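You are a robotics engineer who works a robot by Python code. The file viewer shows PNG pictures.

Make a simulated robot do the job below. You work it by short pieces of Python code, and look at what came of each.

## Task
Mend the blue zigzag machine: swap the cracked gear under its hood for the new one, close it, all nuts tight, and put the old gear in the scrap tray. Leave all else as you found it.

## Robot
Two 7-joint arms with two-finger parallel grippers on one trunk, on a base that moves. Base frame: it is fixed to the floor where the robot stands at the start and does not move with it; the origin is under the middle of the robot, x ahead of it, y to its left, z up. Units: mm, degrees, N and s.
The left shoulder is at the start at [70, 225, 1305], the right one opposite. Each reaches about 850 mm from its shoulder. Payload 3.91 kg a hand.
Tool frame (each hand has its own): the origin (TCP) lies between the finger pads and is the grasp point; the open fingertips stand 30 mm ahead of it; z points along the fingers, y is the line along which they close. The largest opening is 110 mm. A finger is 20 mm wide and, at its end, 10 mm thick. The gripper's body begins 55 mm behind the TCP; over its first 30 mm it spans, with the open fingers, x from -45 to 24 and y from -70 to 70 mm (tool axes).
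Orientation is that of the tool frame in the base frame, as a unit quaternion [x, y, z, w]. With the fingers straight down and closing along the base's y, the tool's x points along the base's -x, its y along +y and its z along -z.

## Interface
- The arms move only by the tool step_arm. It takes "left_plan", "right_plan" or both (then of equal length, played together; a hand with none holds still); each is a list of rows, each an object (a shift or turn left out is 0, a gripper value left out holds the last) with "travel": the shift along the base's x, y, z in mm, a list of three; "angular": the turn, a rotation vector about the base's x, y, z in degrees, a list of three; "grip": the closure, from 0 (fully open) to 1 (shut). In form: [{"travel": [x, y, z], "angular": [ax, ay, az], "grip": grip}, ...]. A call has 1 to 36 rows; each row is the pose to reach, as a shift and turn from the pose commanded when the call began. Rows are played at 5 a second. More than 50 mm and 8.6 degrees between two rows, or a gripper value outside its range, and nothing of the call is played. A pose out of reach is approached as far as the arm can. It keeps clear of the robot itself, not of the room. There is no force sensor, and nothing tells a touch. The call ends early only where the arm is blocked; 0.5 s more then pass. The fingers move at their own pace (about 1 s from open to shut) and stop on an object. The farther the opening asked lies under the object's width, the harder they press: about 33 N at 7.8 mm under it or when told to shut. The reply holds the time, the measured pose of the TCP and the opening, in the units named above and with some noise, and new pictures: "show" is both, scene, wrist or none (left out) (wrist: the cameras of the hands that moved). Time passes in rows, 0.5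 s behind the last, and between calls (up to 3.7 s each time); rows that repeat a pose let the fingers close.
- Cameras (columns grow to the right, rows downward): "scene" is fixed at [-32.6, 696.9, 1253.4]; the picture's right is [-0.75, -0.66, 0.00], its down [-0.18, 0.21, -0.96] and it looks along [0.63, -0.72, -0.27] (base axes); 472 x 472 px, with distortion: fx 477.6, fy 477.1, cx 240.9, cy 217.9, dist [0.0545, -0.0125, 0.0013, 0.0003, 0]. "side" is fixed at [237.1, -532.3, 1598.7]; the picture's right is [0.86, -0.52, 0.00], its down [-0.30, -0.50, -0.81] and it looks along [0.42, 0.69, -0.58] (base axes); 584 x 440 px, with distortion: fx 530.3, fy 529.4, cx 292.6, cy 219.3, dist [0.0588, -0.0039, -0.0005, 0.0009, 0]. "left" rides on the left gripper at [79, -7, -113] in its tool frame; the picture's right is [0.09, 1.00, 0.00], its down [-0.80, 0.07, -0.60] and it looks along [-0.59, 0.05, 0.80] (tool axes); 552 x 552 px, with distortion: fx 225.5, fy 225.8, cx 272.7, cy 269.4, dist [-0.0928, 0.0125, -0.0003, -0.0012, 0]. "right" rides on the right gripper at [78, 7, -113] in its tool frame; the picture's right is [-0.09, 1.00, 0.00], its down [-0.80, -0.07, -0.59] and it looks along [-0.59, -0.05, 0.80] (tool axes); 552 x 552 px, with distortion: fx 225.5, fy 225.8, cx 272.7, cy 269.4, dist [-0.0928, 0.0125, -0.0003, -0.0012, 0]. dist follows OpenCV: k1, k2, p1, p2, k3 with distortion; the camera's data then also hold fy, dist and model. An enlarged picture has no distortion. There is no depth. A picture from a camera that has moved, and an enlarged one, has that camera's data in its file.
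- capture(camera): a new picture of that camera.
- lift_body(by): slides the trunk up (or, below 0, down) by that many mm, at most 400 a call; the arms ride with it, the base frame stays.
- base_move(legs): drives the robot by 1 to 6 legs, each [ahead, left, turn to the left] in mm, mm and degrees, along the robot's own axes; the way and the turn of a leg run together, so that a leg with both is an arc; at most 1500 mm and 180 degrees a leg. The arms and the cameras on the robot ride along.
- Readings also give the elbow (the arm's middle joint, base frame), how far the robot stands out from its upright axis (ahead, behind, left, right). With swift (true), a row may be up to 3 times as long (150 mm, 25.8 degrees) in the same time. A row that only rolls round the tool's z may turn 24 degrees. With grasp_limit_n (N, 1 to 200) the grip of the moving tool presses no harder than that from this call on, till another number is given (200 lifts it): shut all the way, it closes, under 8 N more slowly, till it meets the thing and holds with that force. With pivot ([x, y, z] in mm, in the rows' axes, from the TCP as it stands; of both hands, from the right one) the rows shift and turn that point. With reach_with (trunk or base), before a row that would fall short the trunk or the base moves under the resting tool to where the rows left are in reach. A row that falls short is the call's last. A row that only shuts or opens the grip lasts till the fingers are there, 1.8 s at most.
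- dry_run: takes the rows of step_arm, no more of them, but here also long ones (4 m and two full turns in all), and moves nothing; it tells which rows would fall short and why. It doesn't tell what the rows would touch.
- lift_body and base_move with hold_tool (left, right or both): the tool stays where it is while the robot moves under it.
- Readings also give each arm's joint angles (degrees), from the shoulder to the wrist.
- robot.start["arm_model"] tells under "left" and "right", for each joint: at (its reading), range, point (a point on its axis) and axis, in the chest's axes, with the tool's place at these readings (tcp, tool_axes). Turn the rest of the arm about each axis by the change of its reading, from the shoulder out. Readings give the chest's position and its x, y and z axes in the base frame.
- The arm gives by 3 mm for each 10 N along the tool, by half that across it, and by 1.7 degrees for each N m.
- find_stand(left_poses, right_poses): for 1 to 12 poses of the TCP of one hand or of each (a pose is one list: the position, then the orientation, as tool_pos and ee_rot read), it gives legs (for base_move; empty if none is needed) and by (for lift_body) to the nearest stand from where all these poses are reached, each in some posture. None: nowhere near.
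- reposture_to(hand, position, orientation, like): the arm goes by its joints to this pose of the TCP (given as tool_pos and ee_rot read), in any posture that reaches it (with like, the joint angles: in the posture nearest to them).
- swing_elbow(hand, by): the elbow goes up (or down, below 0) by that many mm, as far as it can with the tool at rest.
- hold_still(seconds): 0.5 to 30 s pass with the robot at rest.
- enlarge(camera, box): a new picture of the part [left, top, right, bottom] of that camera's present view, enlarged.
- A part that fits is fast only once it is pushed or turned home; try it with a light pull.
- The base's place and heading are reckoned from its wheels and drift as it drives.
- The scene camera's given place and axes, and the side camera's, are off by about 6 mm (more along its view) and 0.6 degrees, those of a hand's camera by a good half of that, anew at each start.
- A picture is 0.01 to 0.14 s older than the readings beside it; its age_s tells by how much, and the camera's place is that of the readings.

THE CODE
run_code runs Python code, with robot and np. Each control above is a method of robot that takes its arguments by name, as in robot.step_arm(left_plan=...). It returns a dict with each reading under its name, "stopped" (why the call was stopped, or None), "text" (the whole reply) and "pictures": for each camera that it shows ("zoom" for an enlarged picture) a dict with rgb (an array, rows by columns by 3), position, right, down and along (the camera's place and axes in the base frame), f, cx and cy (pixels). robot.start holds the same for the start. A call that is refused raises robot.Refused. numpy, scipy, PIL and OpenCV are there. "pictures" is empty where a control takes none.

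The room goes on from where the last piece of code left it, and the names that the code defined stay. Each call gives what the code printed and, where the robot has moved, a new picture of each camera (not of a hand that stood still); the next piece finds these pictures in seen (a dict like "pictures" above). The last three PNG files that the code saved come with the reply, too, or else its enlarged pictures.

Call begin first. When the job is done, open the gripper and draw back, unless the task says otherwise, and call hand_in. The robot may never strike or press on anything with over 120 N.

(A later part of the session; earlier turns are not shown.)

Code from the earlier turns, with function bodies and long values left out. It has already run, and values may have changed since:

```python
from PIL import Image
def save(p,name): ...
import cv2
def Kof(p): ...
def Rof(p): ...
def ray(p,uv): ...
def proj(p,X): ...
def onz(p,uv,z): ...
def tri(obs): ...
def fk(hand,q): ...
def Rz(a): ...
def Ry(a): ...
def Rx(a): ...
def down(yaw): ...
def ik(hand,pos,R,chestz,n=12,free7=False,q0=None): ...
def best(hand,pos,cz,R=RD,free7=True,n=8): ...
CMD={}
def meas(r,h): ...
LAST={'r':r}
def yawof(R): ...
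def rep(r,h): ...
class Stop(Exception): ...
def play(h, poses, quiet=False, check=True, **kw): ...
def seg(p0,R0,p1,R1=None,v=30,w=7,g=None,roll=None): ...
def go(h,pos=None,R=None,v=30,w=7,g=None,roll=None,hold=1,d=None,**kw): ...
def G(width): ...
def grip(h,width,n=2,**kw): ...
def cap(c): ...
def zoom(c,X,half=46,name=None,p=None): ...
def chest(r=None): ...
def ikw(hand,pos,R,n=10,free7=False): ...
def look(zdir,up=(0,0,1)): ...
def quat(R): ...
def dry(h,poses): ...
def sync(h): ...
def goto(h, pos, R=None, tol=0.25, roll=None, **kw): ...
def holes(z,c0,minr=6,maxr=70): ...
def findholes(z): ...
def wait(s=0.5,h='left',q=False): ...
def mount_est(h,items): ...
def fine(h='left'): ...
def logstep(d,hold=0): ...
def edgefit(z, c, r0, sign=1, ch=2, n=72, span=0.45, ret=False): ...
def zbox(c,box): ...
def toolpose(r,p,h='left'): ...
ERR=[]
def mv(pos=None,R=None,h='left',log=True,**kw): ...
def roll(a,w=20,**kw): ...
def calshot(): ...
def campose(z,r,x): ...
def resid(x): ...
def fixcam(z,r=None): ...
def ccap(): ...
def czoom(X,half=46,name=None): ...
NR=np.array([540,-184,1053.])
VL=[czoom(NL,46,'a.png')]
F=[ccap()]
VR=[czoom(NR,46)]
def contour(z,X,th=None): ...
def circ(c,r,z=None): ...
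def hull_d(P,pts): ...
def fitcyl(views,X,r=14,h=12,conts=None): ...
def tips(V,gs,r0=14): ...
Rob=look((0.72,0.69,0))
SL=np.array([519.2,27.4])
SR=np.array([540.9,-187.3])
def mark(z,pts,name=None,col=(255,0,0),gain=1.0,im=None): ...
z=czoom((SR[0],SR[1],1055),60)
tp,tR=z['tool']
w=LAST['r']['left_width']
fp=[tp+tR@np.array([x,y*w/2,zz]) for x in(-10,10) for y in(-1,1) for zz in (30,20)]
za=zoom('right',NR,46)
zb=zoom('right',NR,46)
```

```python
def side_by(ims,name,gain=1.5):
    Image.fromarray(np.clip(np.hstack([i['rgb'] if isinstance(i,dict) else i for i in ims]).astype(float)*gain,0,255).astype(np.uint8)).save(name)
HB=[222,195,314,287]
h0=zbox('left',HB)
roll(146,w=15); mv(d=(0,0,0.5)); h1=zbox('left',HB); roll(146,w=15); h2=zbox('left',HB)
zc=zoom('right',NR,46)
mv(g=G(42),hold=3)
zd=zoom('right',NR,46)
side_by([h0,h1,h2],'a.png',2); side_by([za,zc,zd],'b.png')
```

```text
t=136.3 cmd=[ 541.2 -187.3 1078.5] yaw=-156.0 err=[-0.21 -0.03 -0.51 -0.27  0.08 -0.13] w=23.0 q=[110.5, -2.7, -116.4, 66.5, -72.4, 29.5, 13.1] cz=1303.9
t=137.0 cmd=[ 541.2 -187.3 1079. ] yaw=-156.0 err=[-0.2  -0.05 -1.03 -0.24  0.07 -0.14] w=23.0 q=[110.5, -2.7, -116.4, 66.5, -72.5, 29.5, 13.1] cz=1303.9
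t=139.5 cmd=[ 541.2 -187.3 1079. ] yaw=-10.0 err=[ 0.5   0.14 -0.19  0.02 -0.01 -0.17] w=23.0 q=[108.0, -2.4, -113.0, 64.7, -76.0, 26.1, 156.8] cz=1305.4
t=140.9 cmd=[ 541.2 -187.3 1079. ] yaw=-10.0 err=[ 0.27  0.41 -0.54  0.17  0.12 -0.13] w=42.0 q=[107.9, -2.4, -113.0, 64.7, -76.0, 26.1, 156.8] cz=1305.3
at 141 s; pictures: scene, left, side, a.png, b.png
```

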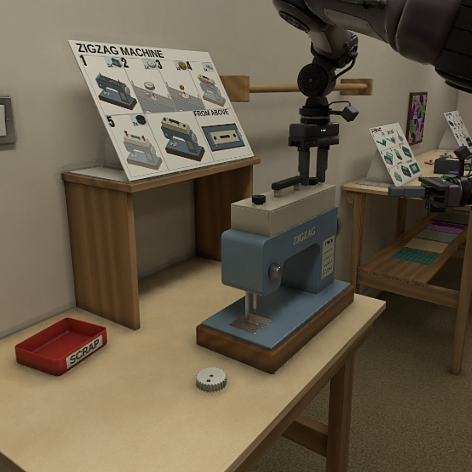

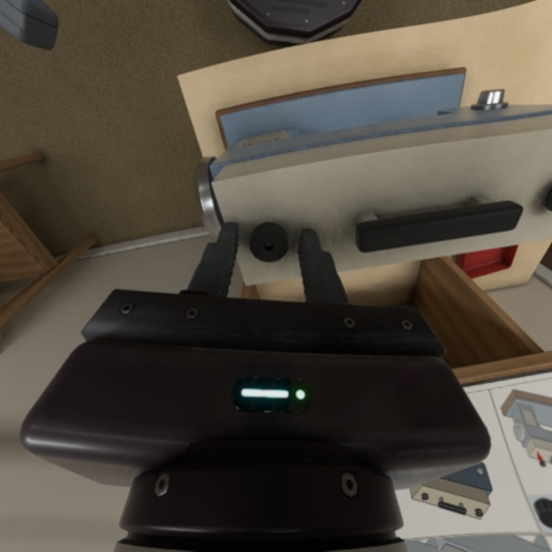

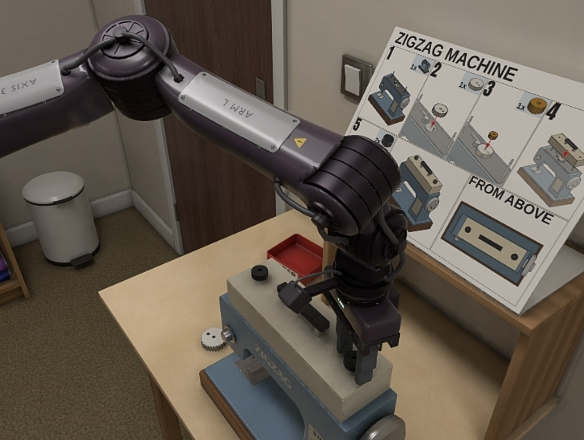

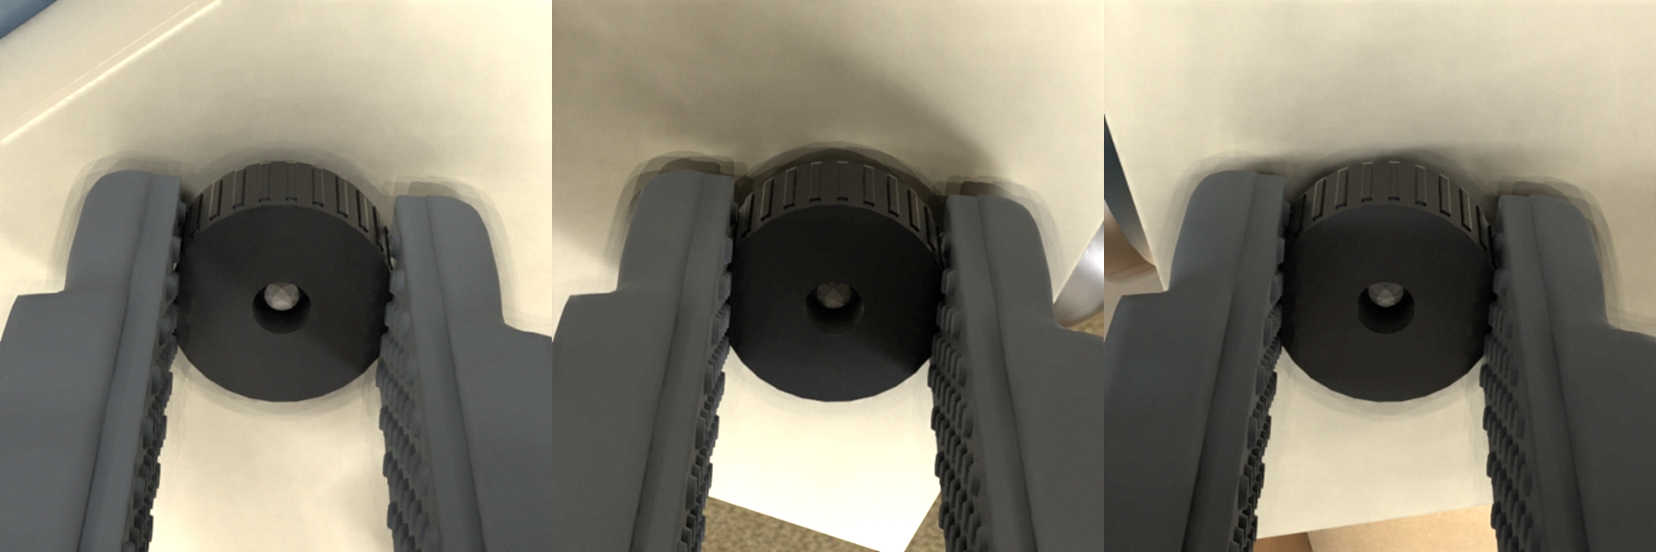

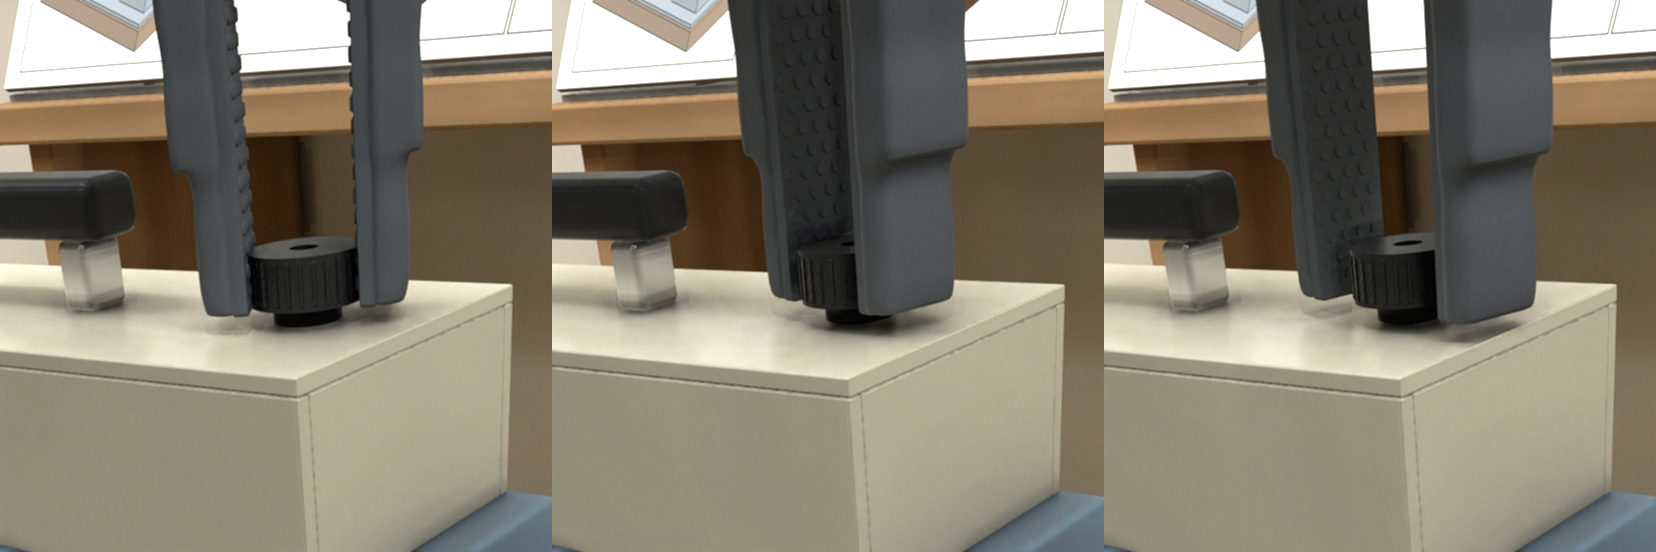

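```python
RB=None
def rz(X=None,half=46): return zoom('right',X,half)
def screwrows(a,dz,w=15):
    # roll by a with dz, as pure roll rows and one small lift row in the middle
    p0,R0=CMD['left']; n=int(np.ceil(abs(a)/w)); rows=[]; zc=0
    for i in range(1,n+1):
        R=Rz(a*i/n)@R0; rows.append((p0+[0,0,zc],R,None))
        if i in (n//3,2*n//3) and dz: zc+=dz/2; rows.append((p0+[0,0,zc],R,None))
    return rows
def stroke_out(X,openw=42,a=312,dz=0.9,pull=3.0):
    mv(g=G(openw),hold=1,log=False); roll(-a,log=False); z0=rz(X)
    mv(g=1.0,hold=3,log=False)
    play('left',screwrows(a,dz),quiet=True); mv(hold=0)
    mv(d=(0,0,pull),hold=3); z1=rz(X); e=ERR[-1][2]
    return z0,z1,e
ims=[]
for k in range(2):
    z0,z1,e=stroke_out(NR); ims+=[z0['rgb'][150:380,180:440],z1['rgb'][150:380,180:440]]
    if e>-1.7: break
    mv(d=(0,0,-3),log=False)
side_by([za['rgb'][150:380,180:440]]+ims,'a.png')
```

```text
t=151.8 cmd=[ 541.2 -187.3 1079.9] yaw=-10.0 err=[ 0.39 -0.09 -0.27  0.09  0.09 -0.16] w=23.2 q=[108.1, -2.4, -113.0, 64.6, -76.1, 26.2, 156.7] cz=1305.9
t=152.7 cmd=[ 541.2 -187.3 1082.9] yaw=-10.0 err=[ 0.4  -0.07 -3.24  0.1   0.13 -0.23] w=23.2 q=[109.0, -2.5, -114.4, 65.4, -74.7, 27.5, 157.6] cz=1304.9
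t=164.8 cmd=[ 541.2 -187.3 1080.8] yaw=-10.0 err=[-0.28 -0.17 -0.29  0.17 -0.02  0.04] w=23.0 q=[108.8, -2.7, -113.5, 64.8, -75.9, 26.9, 157.2] cz=1303.6
t=165.7 cmd=[ 541.2 -187.3 1083.8] yaw=-10.0 err=[-0.23 -0.15 -3.27  0.17  0.02 -0.07] w=23.0 q=[108.8, -2.5, -113.4, 65.1, -76.0, 26.8, 157.2] cz=1303.0
at 166 s; pictures: scene, left, side, a.png
```

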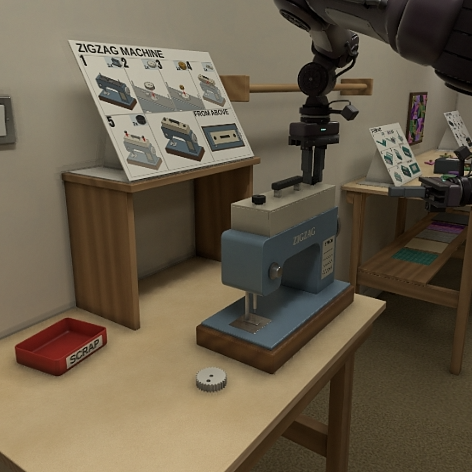

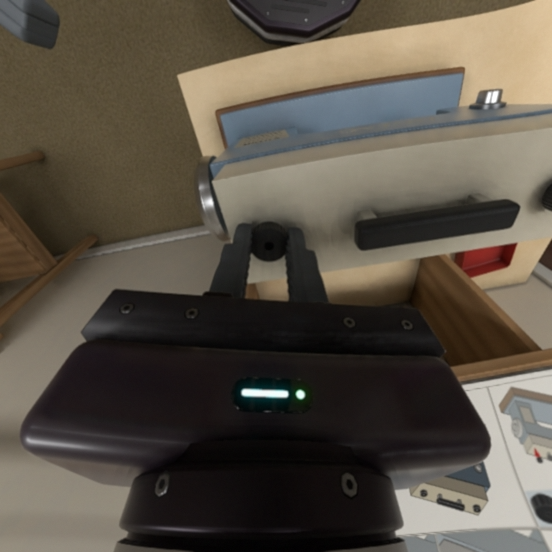

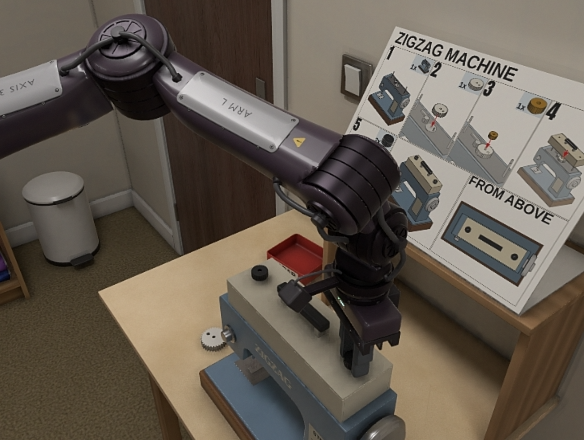

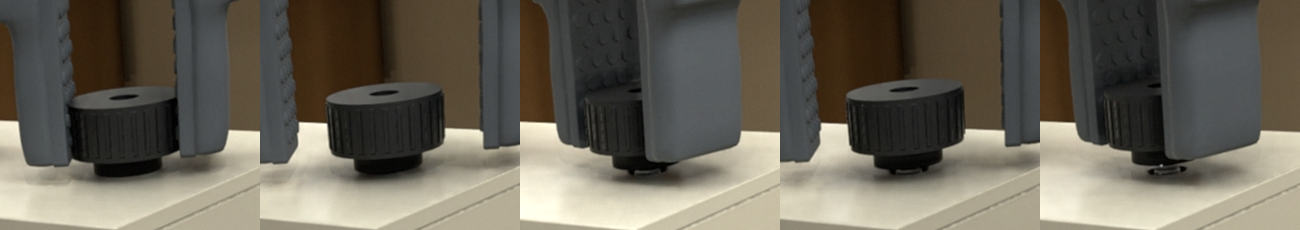

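```python
ims=[]; nst=3
for k in range(6):
    z0,z1,e=stroke_out(NR); nst+=1; ims+=[np.vstack([z0['rgb'][150:380,180:440],z1['rgb'][150:380,180:440]])]
    if e>-1.7: print('free after',nst); break
    mv(d=(0,0,-3),log=False)
side_by(ims,'a.png')
```

```text
t=177.9 cmd=[ 541.2 -187.3 1081.7] yaw=-10.0 err=[ 0.54 -0.68 -0.05  0.09 -0.15  0.  ] w=23.4 q=[108.8, -2.6, -113.5, 64.8, -75.9, 26.9, 157.1] cz=1303.2
t=178.8 cmd=[ 541.2 -187.3 1084.7] yaw=-10.0 err=[ 0.57 -0.68 -3.06  0.13 -0.14 -0.13] w=23.4 q=[109.8, -2.8, -114.6, 65.6, -74.8, 28.0, 157.9] cz=1301.9
t=191.5 cmd=[ 541.2 -187.3 1082.6] yaw=-10.0 err=[-1.09 -0.46 -0.37  0.15  0.23  0.01] w=23.1 q=[109.4, -2.9, -114.3, 64.9, -75.4, 28.1, 157.5] cz=1303.0
t=192.4 cmd=[ 541.2 -187.3 1085.6] yaw=-10.0 err=[-0.31 -0.81 -0.91  0.22 -0.   -0.08] w=23.1 q=[109.8, -2.9, -114.1, 64.9, -75.7, 28.1, 157.3] cz=1303.0
free after 5
at 192 s; pictures: scene, left, side, a.png
```

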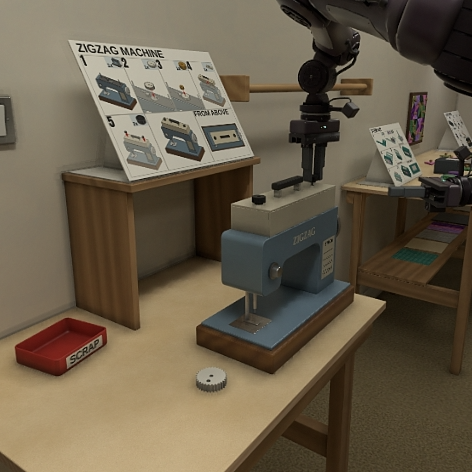

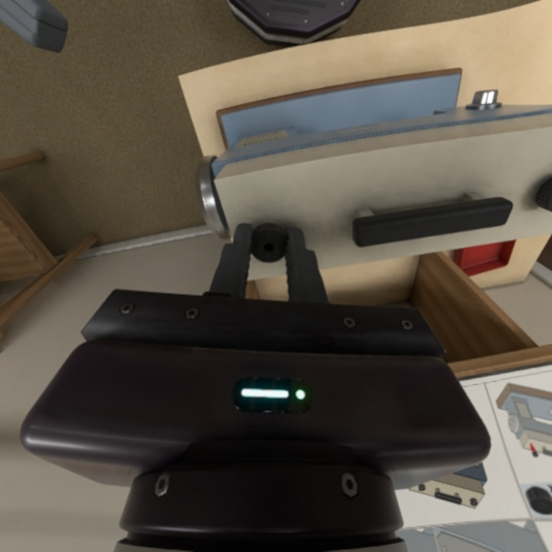

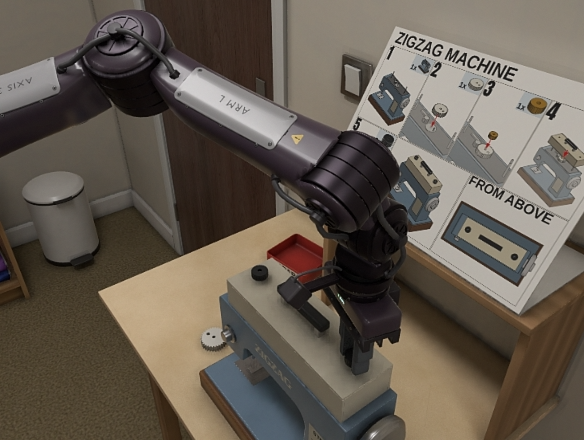

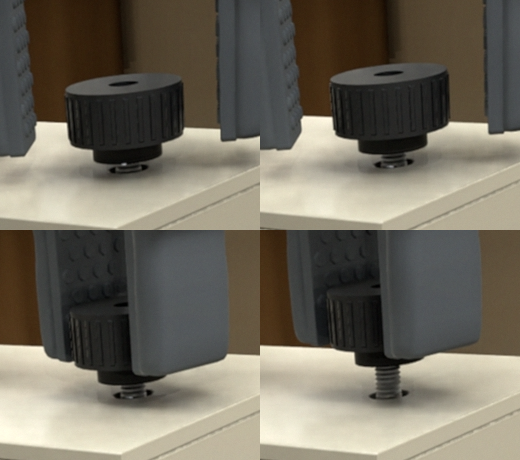

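```python
mv(d=(0,0,18),v=4); a=rz(NR); hn=zbox('left',HB)
mv((SR[0],SR[1],1135),v=15)
TOP=1135
def to_table(xy,z=830):
    # from above the machine to above a table spot
    p=CMD['left'][0]
    if p[1]<150:
        mv((p[0],p[1],max(p[2],TOP)),log=False,hold=0); mv((530,120,max(p[2],TOP)),log=False,hold=0); mv((535,230,1110),log=False,hold=0); mv((520,250,980),log=False,hold=0)
    return mv((xy[0],xy[1],z))
def to_machine(xy,z=None):
    p=CMD['left'][0]
    if p[1]>150:
        mv((p[0],p[1],max(p[2],860)),log=False,hold=0); mv((520,250,980),log=False,hold=0); mv((535,230,TOP),log=False,hold=0); mv((530,120,TOP),log=False,hold=0)
    return mv((xy[0],xy[1],z or TOP))
PR=(420,305); PL=(420,360); PB=(420,415)
to_table(PR,815)
side_by([a,hn,zbox('left',HB)],'a.png')
zoom('scene',(420,305,775),40,'b.png');
```

```text
t=193.9 cmd=[ 541.2 -187.3 1103.6] yaw=-10.0 err=[ 0.86  0.57  0.5   0.12 -0.08 -0.2 ] w=23.1 q=[113.0, -3.1, -116.2, 66.0, -74.3, 31.7, 158.3] cz=1304.8
t=195.0 cmd=[ 540.9 -187.3 1135. ] yaw=-10.0 err=[-0.64 -0.81  0.88  0.16 -0.13 -0.21] w=23.1 q=[117.0, -3.9, -116.6, 65.2, -75.9, 35.8, 157.2] cz=1305.1
t=203.6 cmd=[420. 305. 815.] yaw=-10.0 err=[ 0.42 -0.1  -0.58  0.06 -0.04 -0.22] w=23.1 q=[81.4, 77.9, -125.4, 98.9, -46.6, -8.2, 108.5] cz=1299.3
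at 204 s; pictures: scene, right, left, side, a.png, b.png
```

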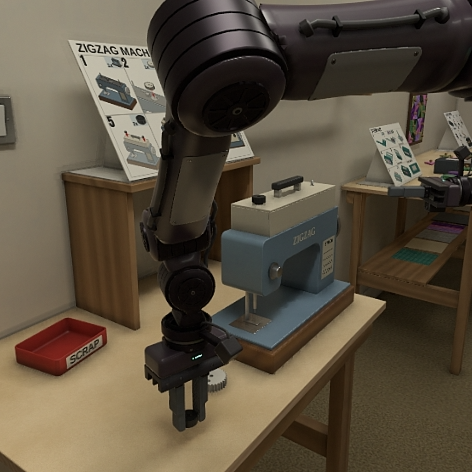

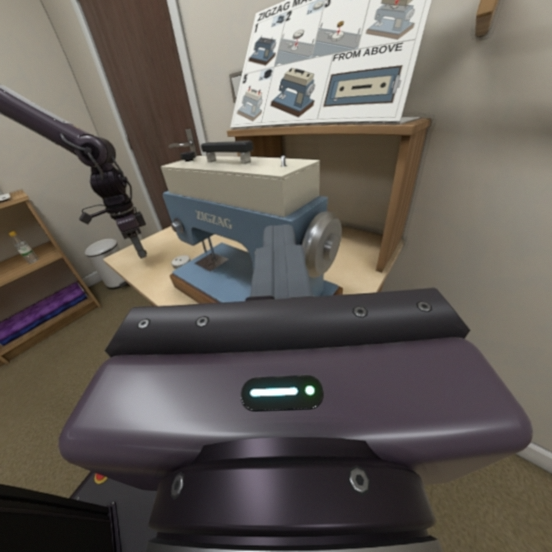

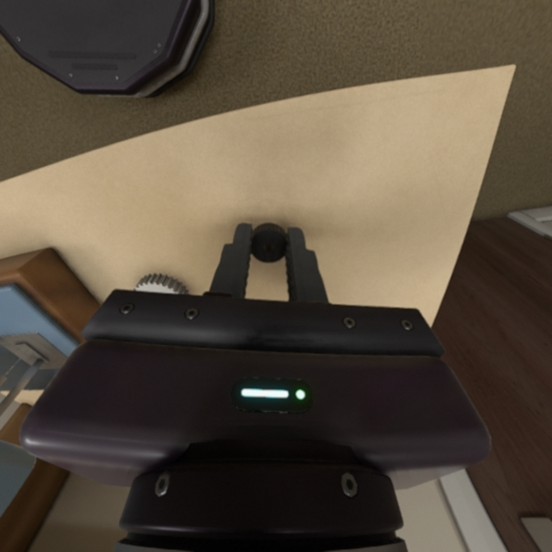

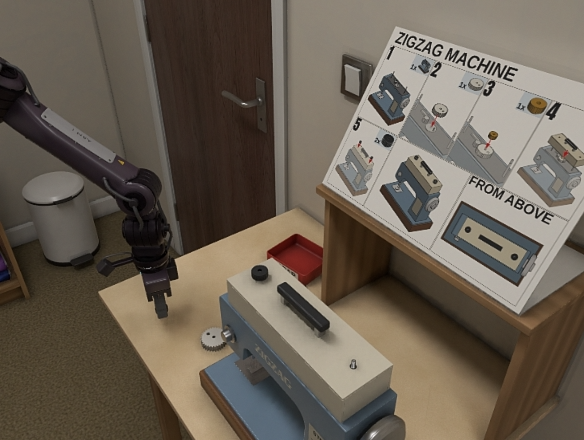

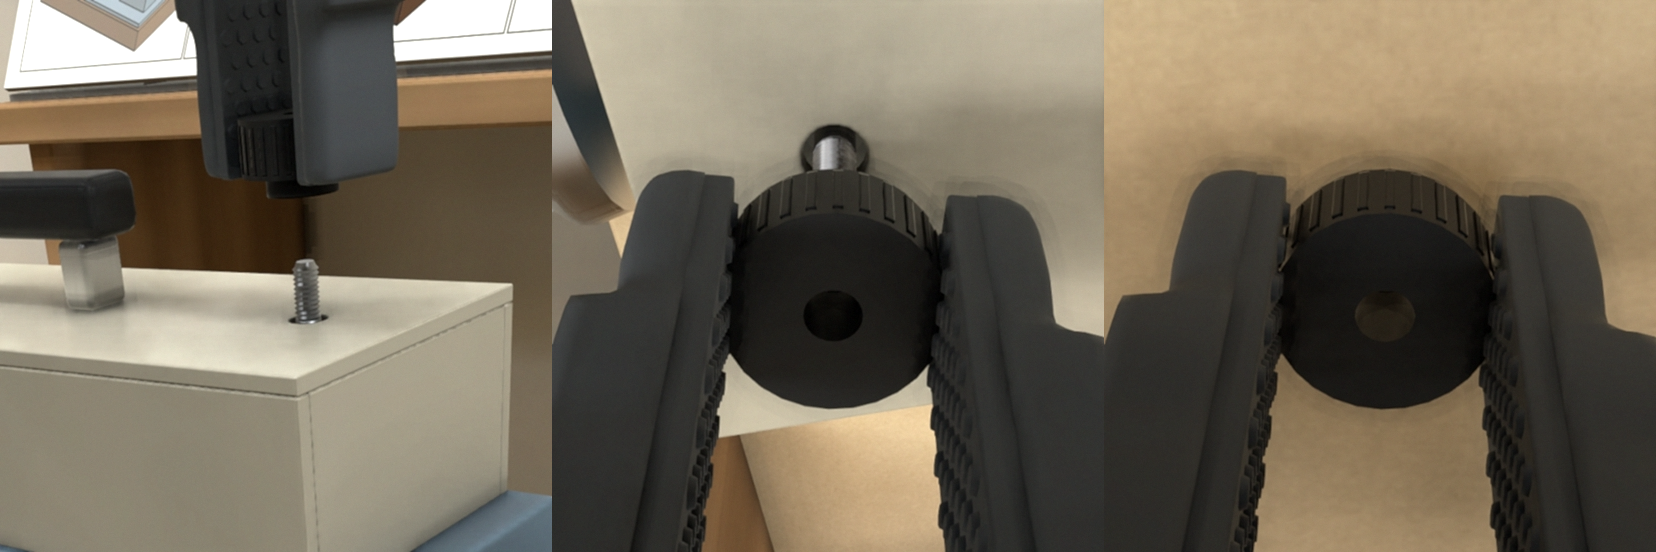

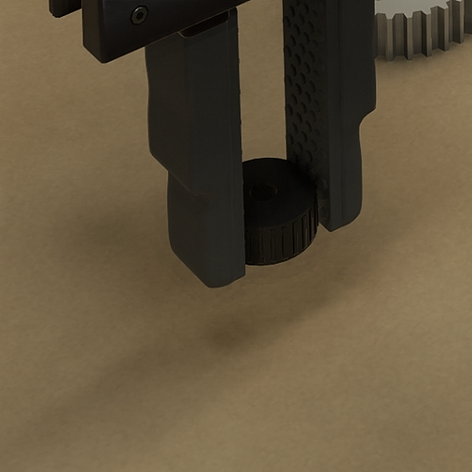

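```python
def probe(zstart,zmin,step=1.5,thr=1.3,log=True):
    p=CMD['left'][0]; mv((p[0],p[1],zstart),v=8,log=log)
    while CMD['left'][0][2]-step>=zmin-1e-6:
        mv(d=(0,0,-step),hold=1,log=log)
        if ERR[-1][2]>thr: return CMD['left'][0][2]+ERR[-1][2]
    return None
zc=probe(801,786); print('contact',zc)
```

```text
t=204.8 cmd=[420. 305. 801.] yaw=-10.0 err=[ 0.79 -0.96 -0.2   0.08 -0.15 -0.1 ] w=23.1 q=[74.9, 76.4, -120.9, 96.6, -44.7, -8.4, 107.8] cz=1301.5
t=205.2 cmd=[420.  305.  799.5] yaw=-10.0 err=[-0.04  0.33  0.8   0.06 -0.08 -0.17] w=23.1 q=[74.8, 76.3, -121.0, 96.5, -44.5, -8.4, 107.8] cz=1301.5
t=206.2 cmd=[420. 305. 798.] yaw=-10.0 err=[-0.43  0.47 -0.09  0.01 -0.09 -0.17] w=23.1 q=[74.5, 76.2, -121.0, 96.2, -44.2, -8.3, 107.7] cz=1301.5
t=206.7 cmd=[420.  305.  796.5] yaw=-10.0 err=[-0.69 -0.84  0.64  0.01  0.02 -0.2 ] w=23.1 q=[74.4, 76.0, -121.0, 96.1, -44.1, -8.3, 107.8] cz=1301.5
t=207.2 cmd=[420. 305. 795.] yaw=-10.0 err=[-0.84 -0.17  0.35  0.06 -0.08 -0.24] w=23.1 q=[74.1, 75.8, -121.1, 95.8, -43.7, -8.3, 107.7] cz=1301.5
t=207.7 cmd=[420.  305.  793.5] yaw=-10.0 err=[-0.46 -0.44  0.89  0.03 -0.06 -0.08] w=23.1 q=[73.9, 75.6, -121.1, 95.7, -43.6, -8.3, 107.8] cz=1301.5
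t=208.2 cmd=[420. 305. 792.] yaw=-10.0 err=[-0.84  0.62  1.02  0.07 -0.03 -0.19] w=23.1 q=[73.7, 75.5, -121.1, 95.4, -43.4, -8.2, 107.7] cz=1301.6
t=208.7 cmd=[420.  305.  790.5] yaw=-10.0 err=[ 0.21  0.9   2.75  0.25 -0.02 -0.18] w=23.1 q=[73.7, 75.3, -121.1, 95.2, -43.4, -8.2, 107.7] cz=1300.9
contact 793.2527912758995
at 209 s; pictures: scene, right, left, side
```

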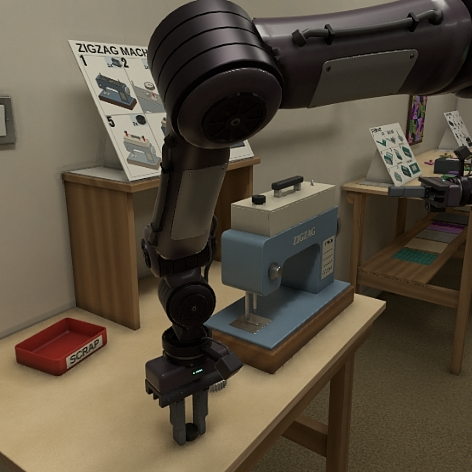

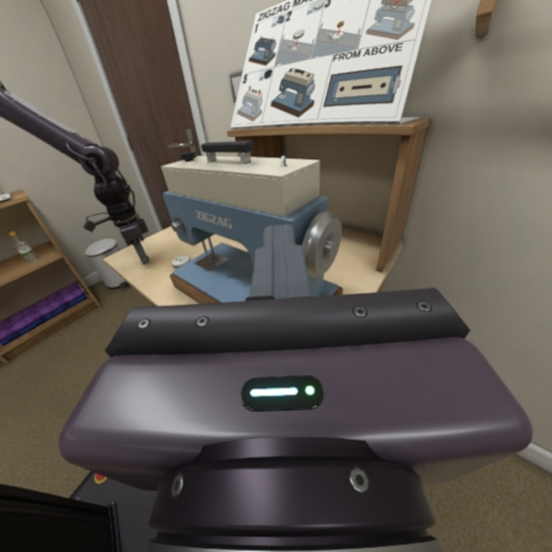

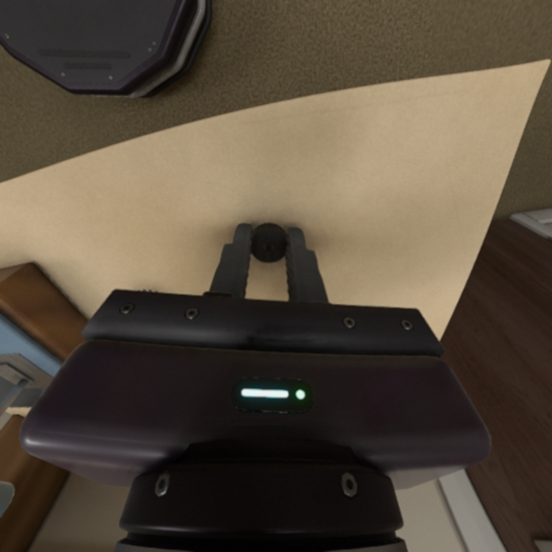

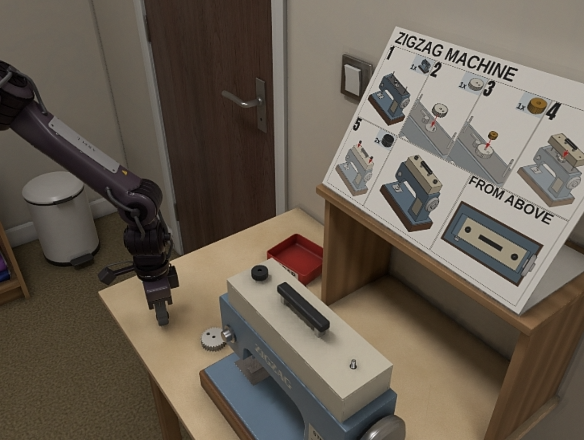

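```python
mv((PR[0],PR[1],792.5),log=False); mv(g=G(42),hold=3); a=zbox('left',HB); mv(d=(0,0,40),v=12)
NL=np.array([SL[0],SL[1],1053.])
Rob=look((0.75,0.66,0))
print(dry('right',[((385,-130,1030),Rob)]))
mv((385,-130,1030),Rob,h='right')
to_machine(SL,1110)
roll(-312)
mv((SL[0],SL[1],1090),v=10); mv((SL[0],SL[1],1078),v=5)
side_by([a,zbox('left',HB),rz(NL)],'a.png')
```

```text
t=210.8 cmd=[420.  305.  792.5] yaw=-10.0 err=[-0.99  1.12  0.98  0.07 -0.19 -0.19] w=42.3 q=[73.6, 75.6, -121.1, 95.4, -43.2, -8.2, 107.6] cz=1300.9
t=212.3 cmd=[420.  305.  832.5] yaw=-10.0 err=[-0.25  0.03 -0.69  0.08 -0.02 -0.19] w=42.3 q=[77.7, 80.8, -117.9, 101.0, -50.6, -9.2, 107.4] cz=1300.9
every row is in reach
right t=214.9 pos=[ 385.9 -130.3 1028. ] dpos=[ 0.9 -0.3 -2. ] yaw=47.4 drot=[ 0.27 -0.25  0.39] w=0.2 q=[-19.5, 37.4, -31.0, 125.4, -7.2, 5.2, -161.9] cz=1299.0 
t=223.5 cmd=[ 519.2   27.4 1110. ] yaw=-10.0 err=[ 2.52 -0.74 -1.18  0.13 -0.04 -0.22] w=42.3 q=[124.9, 34.7, -123.0, 102.7, -72.6, 24.6, 153.5] cz=1299.8
t=227.2 cmd=[ 519.2   27.4 1110. ] yaw=38.0 err=[-0.96 -0.01  0.85  0.12  0.11 -0.51] w=42.3 q=[131.1, 31.5, -131.2, 104.2, -65.3, 29.0, -155.9] cz=1299.5
t=228.2 cmd=[ 519.2   27.4 1090. ] yaw=38.0 err=[-0.23  0.81  1.13  0.07  0.21 -0.27] w=42.3 q=[128.8, 31.6, -131.8, 104.4, -63.7, 26.6, -155.2] cz=1299.5
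t=229.3 cmd=[ 519.2   27.4 1078. ] yaw=38.0 err=[ 1.51 -0.42  0.65  0.18  0.16 -0.36] w=42.3 q=[127.3, 31.4, -132.1, 104.3, -62.7, 25.2, -154.9] cz=1299.5
at 229 s; pictures: scene, right, left, side, a.png
```

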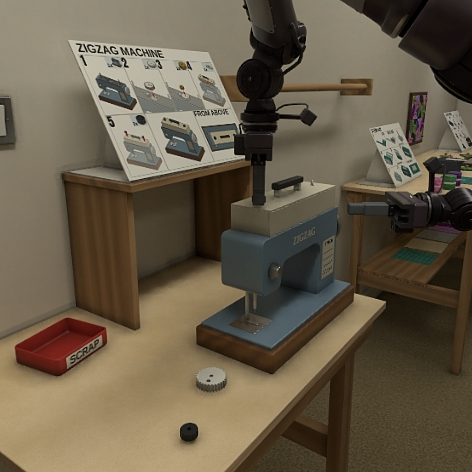

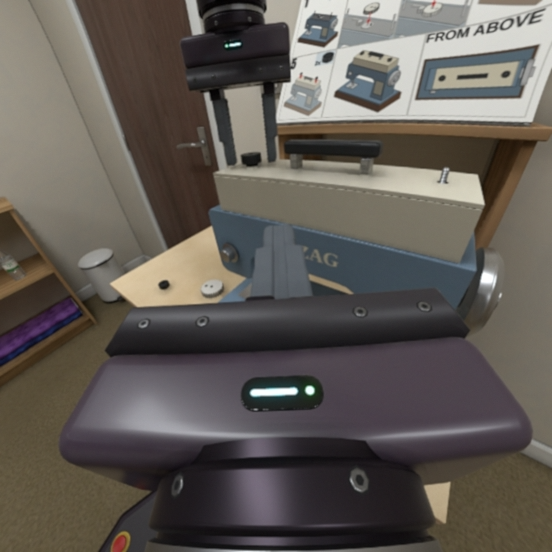

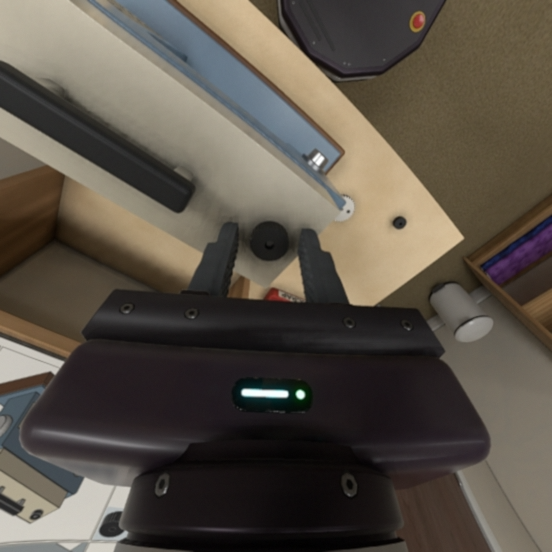

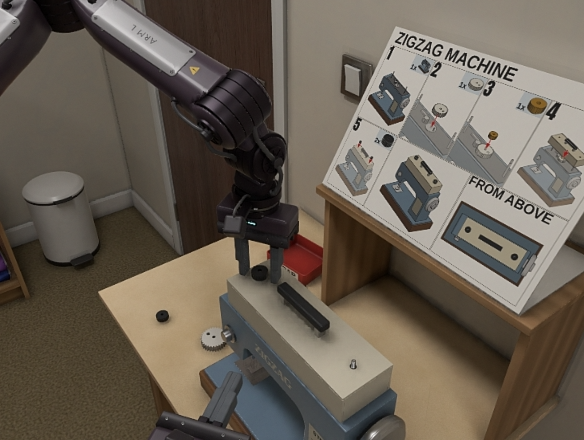

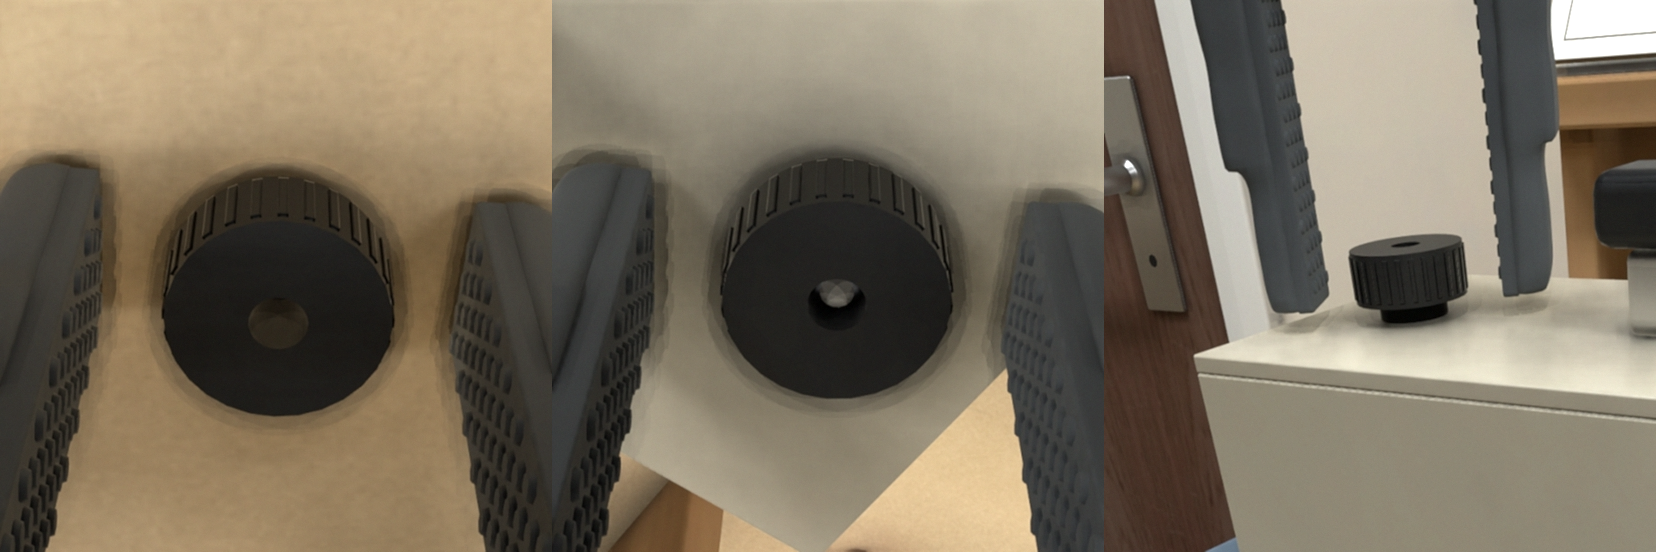

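```python
mv((SL[0]-0.3,SL[1],1077.5),log=False); L_ref0=rz(NL)
mv(g=1.0,hold=3); roll(6,w=3); roll(6,w=3)
play('left',screwrows(300,0.9),quiet=True); mv(hold=0)
ims=[]; nst=1
for k in range(6):
    z0,z1,e=stroke_out(NL,pull=3.0 if nst>=3 else 0.0); nst+=1; ims+=[np.vstack([z0['rgb'][150:380,180:440],z1['rgb'][150:380,180:440]])]
    if nst>=4:
        if e>-1.7: print('free after',nst); break
        mv(d=(0,0,-3),log=False)
side_by(ims,'a.png')
```

```text
t=231.6 cmd=[ 518.9   27.4 1077.5] yaw=38.0 err=[ 0.42  0.11  0.9   0.12  0.31 -0.27] w=23.6 q=[127.2, 31.5, -132.1, 104.3, -62.7, 25.2, -155.0] cz=1299.5
t=232.5 cmd=[ 518.9   27.4 1077.5] yaw=44.0 err=[ 0.43  0.57  0.01  0.08  0.28 -0.13] w=23.6 q=[126.5, 31.9, -131.2, 104.2, -63.5, 24.8, -149.2] cz=1299.5
t=233.4 cmd=[ 518.9   27.4 1077.5] yaw=50.0 err=[ 0.52  0.19 -0.23  0.08  0.33 -0.07] w=23.6 q=[125.9, 32.4, -130.3, 104.0, -64.4, 24.4, -143.5] cz=1299.5
t=238.4 cmd=[ 518.9   27.4 1078.4] yaw=-10.0 err=[ 0.72 -0.3   0.81  0.08 -0.1  -0.23] w=23.5 q=[116.9, 37.0, -117.4, 102.5, -75.3, 18.1, 152.7] cz=1299.4
t=250.2 cmd=[ 518.9   27.4 1079.3] yaw=-10.0 err=[-0.21 -0.07  0.68  0.2   0.15 -0.08] w=23.5 q=[117.2, 36.9, -117.5, 102.4, -75.4, 18.5, 152.8] cz=1298.8
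t=251.1 cmd=[ 518.9   27.4 1079.3] yaw=-10.0 err=[-0.24 -0.03  0.72  0.16  0.18 -0.17] w=23.5 q=[117.2, 36.9, -117.5, 102.4, -75.4, 18.6, 152.7] cz=1298.8
t=262.7 cmd=[ 518.9   27.4 1080.2] yaw=-10.0 err=[ 0.66  0.48 -0.42  0.05  0.03 -0.08] w=23.1 q=[118.1, 36.8, -118.7, 102.8, -74.4, 19.0, 153.2] cz=1299.1
t=263.6 cmd=[ 518.9   27.4 1080.2] yaw=-10.0 err=[ 0.67  0.47 -0.42  0.05  0.02 -0.09] w=23.1 q=[118.1, 36.8, -118.7, 102.8, -74.4, 18.9, 153.1] cz=1299.1
t=275.2 cmd=[ 518.9   27.4 1081.1] yaw=-10.0 err=[-0.03  0.06 -0.78  0.16  0.17 -0.05] w=22.9 q=[117.7, 36.6, -118.4, 102.4, -74.7, 19.0, 152.9] cz=1299.9
t=276.1 cmd=[ 518.9   27.4 1084.1] yaw=-10.0 err=[ 0.    0.08 -3.72  0.16  0.23 -0.16] w=22.9 q=[117.8, 36.7, -118.3, 102.5, -74.8, 19.0, 152.9] cz=1299.9
t=288.3 cmd=[ 518.9   27.4 1082. ] yaw=-10.0 err=[ 0.59 -0.64  1.11  0.06  0.2  -0.12] w=23.3 q=[118.9, 36.4, -119.3, 102.6, -74.1, 19.9, 153.0] cz=1298.4
t=289.2 cmd=[ 518.9   27.4 1085. ] yaw=-10.0 err=[ 1.7  -0.7   0.62  0.12  0.17 -0.31] w=23.3 q=[119.1, 36.3, -119.2, 102.5, -74.4, 20.1, 152.9] cz=1298.4
free after 5
at 289 s; pictures: scene, left, side, a.png
```

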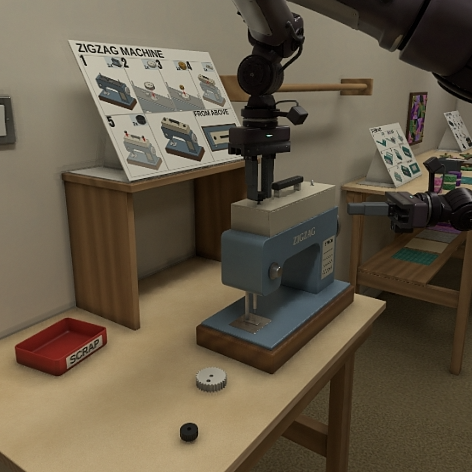

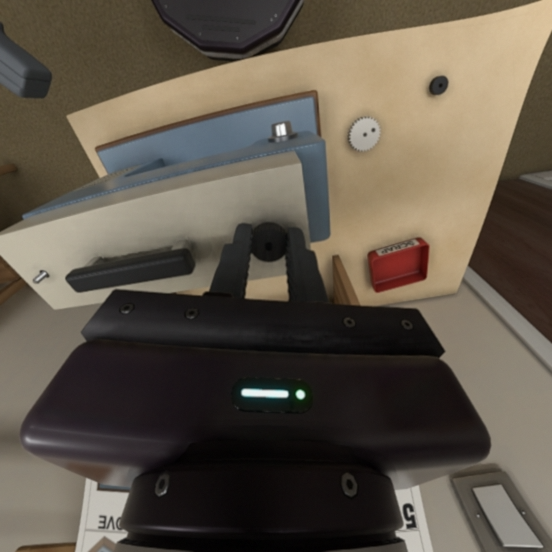

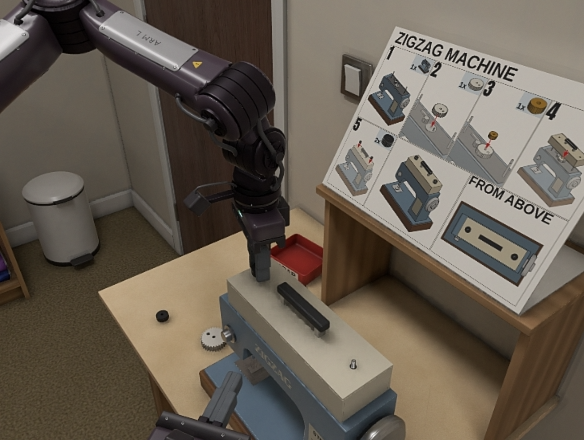

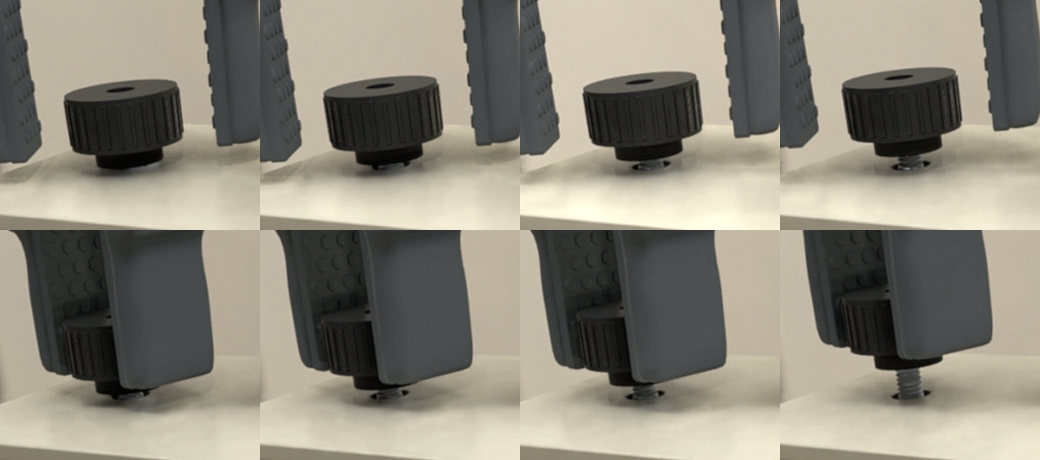

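```python
mv(d=(0,0,18),v=4); a=zbox('left',HB)
to_table(PL,815); zc=probe(797,787); print('contact',zc)
mv((PL[0],PL[1],zc-0.7),log=False); mv(g=G(42),hold=3); b=zbox('left',HB); mv(d=(0,0,40),v=12)
HC=(SL+SR)/2; YH=np.degrees(np.arctan2(*(SL-SR)[::-1]))-180; print(HC,YH)
to_machine(HC,1135); roll(YH-yawof(CMD['left'][1]))
side_by([a,b],'a.png')
z=ccap(); u=(SL-SR)/np.linalg.norm(SL-SR)
print(dry('left',[((HC[0],HC[1],1080),down(YH)),((HC[0],HC[1],1170),down(YH)),((545,120,1170),down(YH)),((570,325,1150),down(YH)),((570,325,840),down(YH))]))
```

```text
t=290.7 cmd=[ 518.9   27.4 1103. ] yaw=-10.0 err=[ 1.2   0.54  0.74  0.15  0.22 -0.36] w=23.3 q=[120.8, 36.4, -118.1, 102.2, -76.4, 21.9, 152.2] cz=1298.4
t=298.5 cmd=[420. 360. 815.] yaw=-10.0 err=[ 0.33  0.05  1.24  0.13  0.15 -0.24] w=23.3 q=[88.1, 82.2, -132.0, 94.1, -46.3, -3.3, 100.7] cz=1295.1
t=299.5 cmd=[420. 360. 797.] yaw=-10.0 err=[-0.1   0.85  0.5   0.24  0.28 -0.26] w=23.3 q=[83.5, 79.9, -130.4, 92.0, -43.4, -2.8, 101.3] cz=1292.6
t=300.0 cmd=[420.  360.  795.5] yaw=-10.0 err=[-0.81  1.11  0.27  0.1   0.19 -0.39] w=23.3 q=[83.1, 79.7, -130.5, 91.7, -42.9, -2.6, 101.3] cz=1292.6
t=300.6 cmd=[420. 360. 794.] yaw=-10.0 err=[-1.04  0.22 -0.22  0.06  0.17 -0.24] w=23.3 q=[80.2, 80.2, -127.0, 91.7, -43.5, -3.1, 100.8] cz=1290.6
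t=301.1 cmd=[420.  360.  792.5] yaw=-10.0 err=[-1.05  0.17  1.14  0.05  0.23 -0.24] w=23.3 q=[80.1, 79.9, -127.0, 91.4, -43.5, -2.9, 100.8] cz=1290.6
t=301.6 cmd=[420. 360. 791.] yaw=-10.0 err=[-1.03  0.08  2.63  0.15  0.16 -0.22] w=23.3 q=[80.0, 79.8, -127.0, 91.3, -43.4, -2.9, 100.9] cz=1291.3
contact 793.63183297216
t=303.7 cmd=[420.   360.   792.93] yaw=-10.0 err=[ 0.08  0.95 -0.31  0.14  0.25 -0.33] w=42.3 q=[80.0, 79.8, -126.9, 91.4, -43.5, -2.9, 100.9] cz=1291.1
t=305.0 cmd=[420.   360.   832.93] yaw=-10.0 err=[-1.26 -0.64  1.16  0.17  0.3  -0.28] w=42.3 q=[84.5, 85.8, -122.9, 96.9, -52.0, -4.8, 99.5] cz=1291.1
[530.05 -79.95] -84.22864223693048
t=313.8 cmd=[ 530.05  -79.95 1135.  ] yaw=-10.0 err=[ 1.18 -0.8   1.62  0.17  0.25 -0.22] w=42.3 q=[123.5, 16.2, -117.6, 87.8, -74.4, 32.7, 158.1] cz=1292.0
t=315.1 cmd=[ 530.05  -79.95 1135.  ] yaw=-84.2 err=[ 0.44  1.36 -0.17 -0.08 -0.2  -0.24] w=42.3 q=[131.2, 13.3, -128.5, 91.6, -61.4, 38.9, 90.4] cz=1291.9
left hand would fall short: row 4 (row 4: joint 3, 5 at its end (1 is at the shoulder); short by 30.0 mm and 0.0 degrees; another posture of the arm reaches the last pose; with reach_with the robot looks for a place from which the rows are in reach)
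at 315 s; pictures: scene, right, left, side, a.png
```

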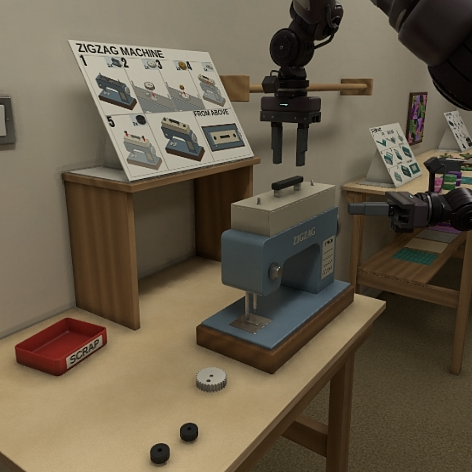

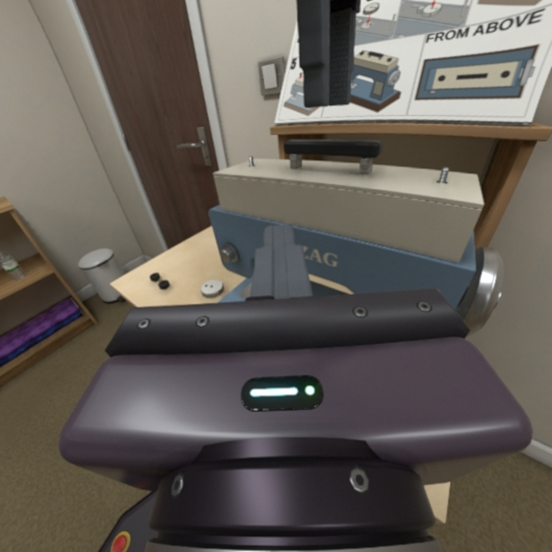

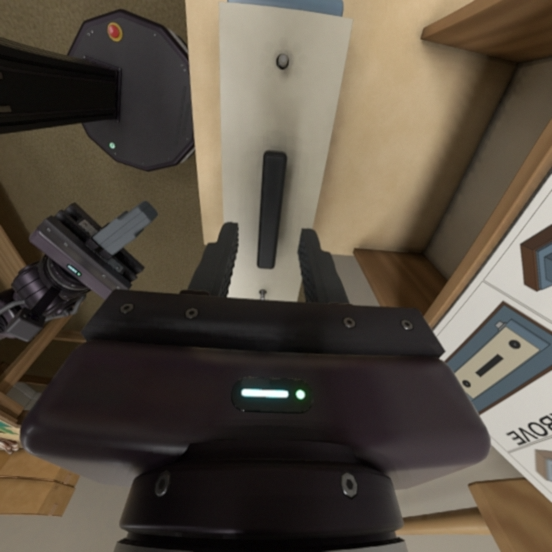

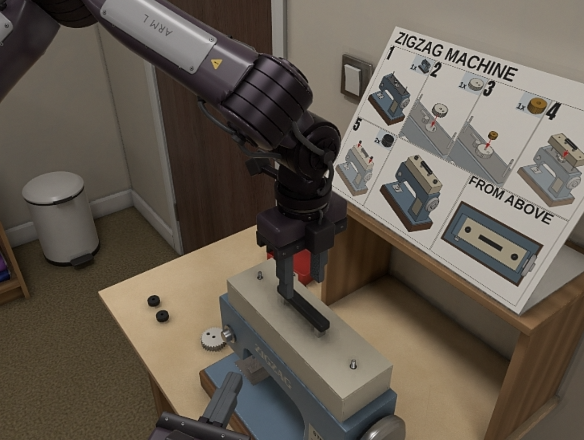

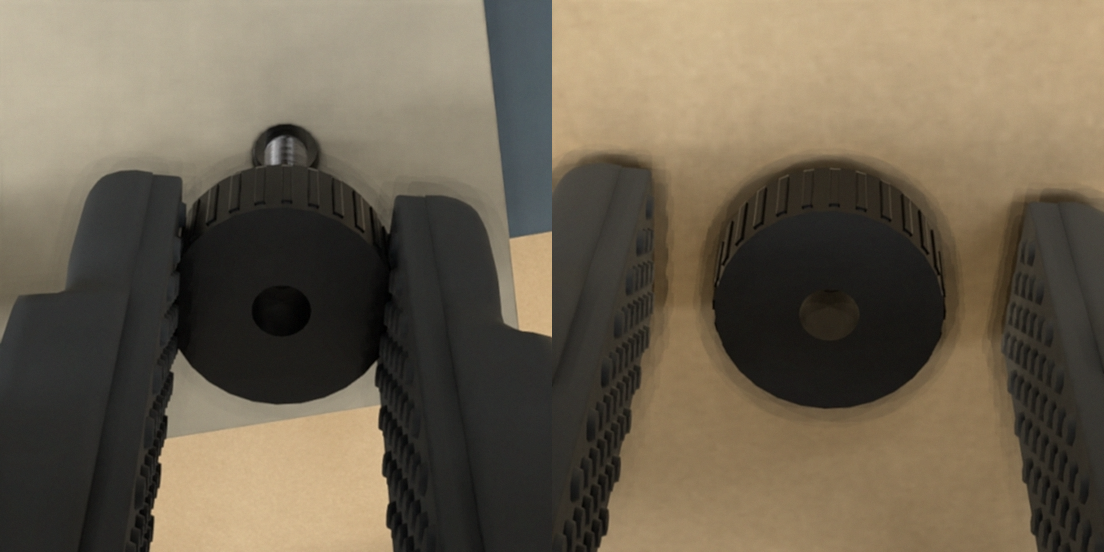

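```python
Rh=down(YH)
for path in ([(560,100,1160),(590,300,1150),(580,325,1000),(570,325,840)],[(560,100,1160),(600,290,1150),(590,300,1000),(570,315,840)],[(560,100,1160),(575,260,1150),(575,270,1050),(570,315,1000),(570,315,840)]):
    print(dry('left',[((HC[0],HC[1],1080),Rh),((HC[0],HC[1],1165),Rh)]+[(p,Rh) for p in path]))
for p in ((545,120,1170),(580,300,1150),(570,325,840)):
    print(p,ikw('left',p,Rh,n=8)[:2])
```

```text
every row is in reach
every row is in reach
every row is in reach
(545, 120, 1170) [(8.0, array([ 140.,   40., -137.,   98.,  -76.,   35.,   63.]), array([ 310.,  296., 1468.]), array([ 545.,  120., 1360.])), (5.0, array([-38., 142.,  41.,  98., -73.,  36.,  63.]), array([ 307.,  292., 1475.]), array([ 545.,  120., 1360.]))]
(580, 300, 1150) [(21.0, array([130.,  -2., 123.,  84.,  63.,  42., 115.]), array([ 352.,  110., 1476.]), array([ 580.,  300., 1340.])), (11.0, array([-33., 136.,  16.,  83., -68.,  40.,  37.]), array([ 286.,  326., 1465.]), array([ 580.,  300., 1340.]))]
(570, 325, 840) [(22.0, array([  73.,   59., -102.,   64.,  -62.,    4.,   22.]), array([ 319.,  363., 1238.]), array([ 570.,  325., 1030.])), (21.0, array([ 81.,   2., 116.,  63.,  63.,   3., 127.]), array([ 411.,  125., 1235.]), array([ 570.,  325., 1030.]))]
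at 315 s; pictures: scene, side
```

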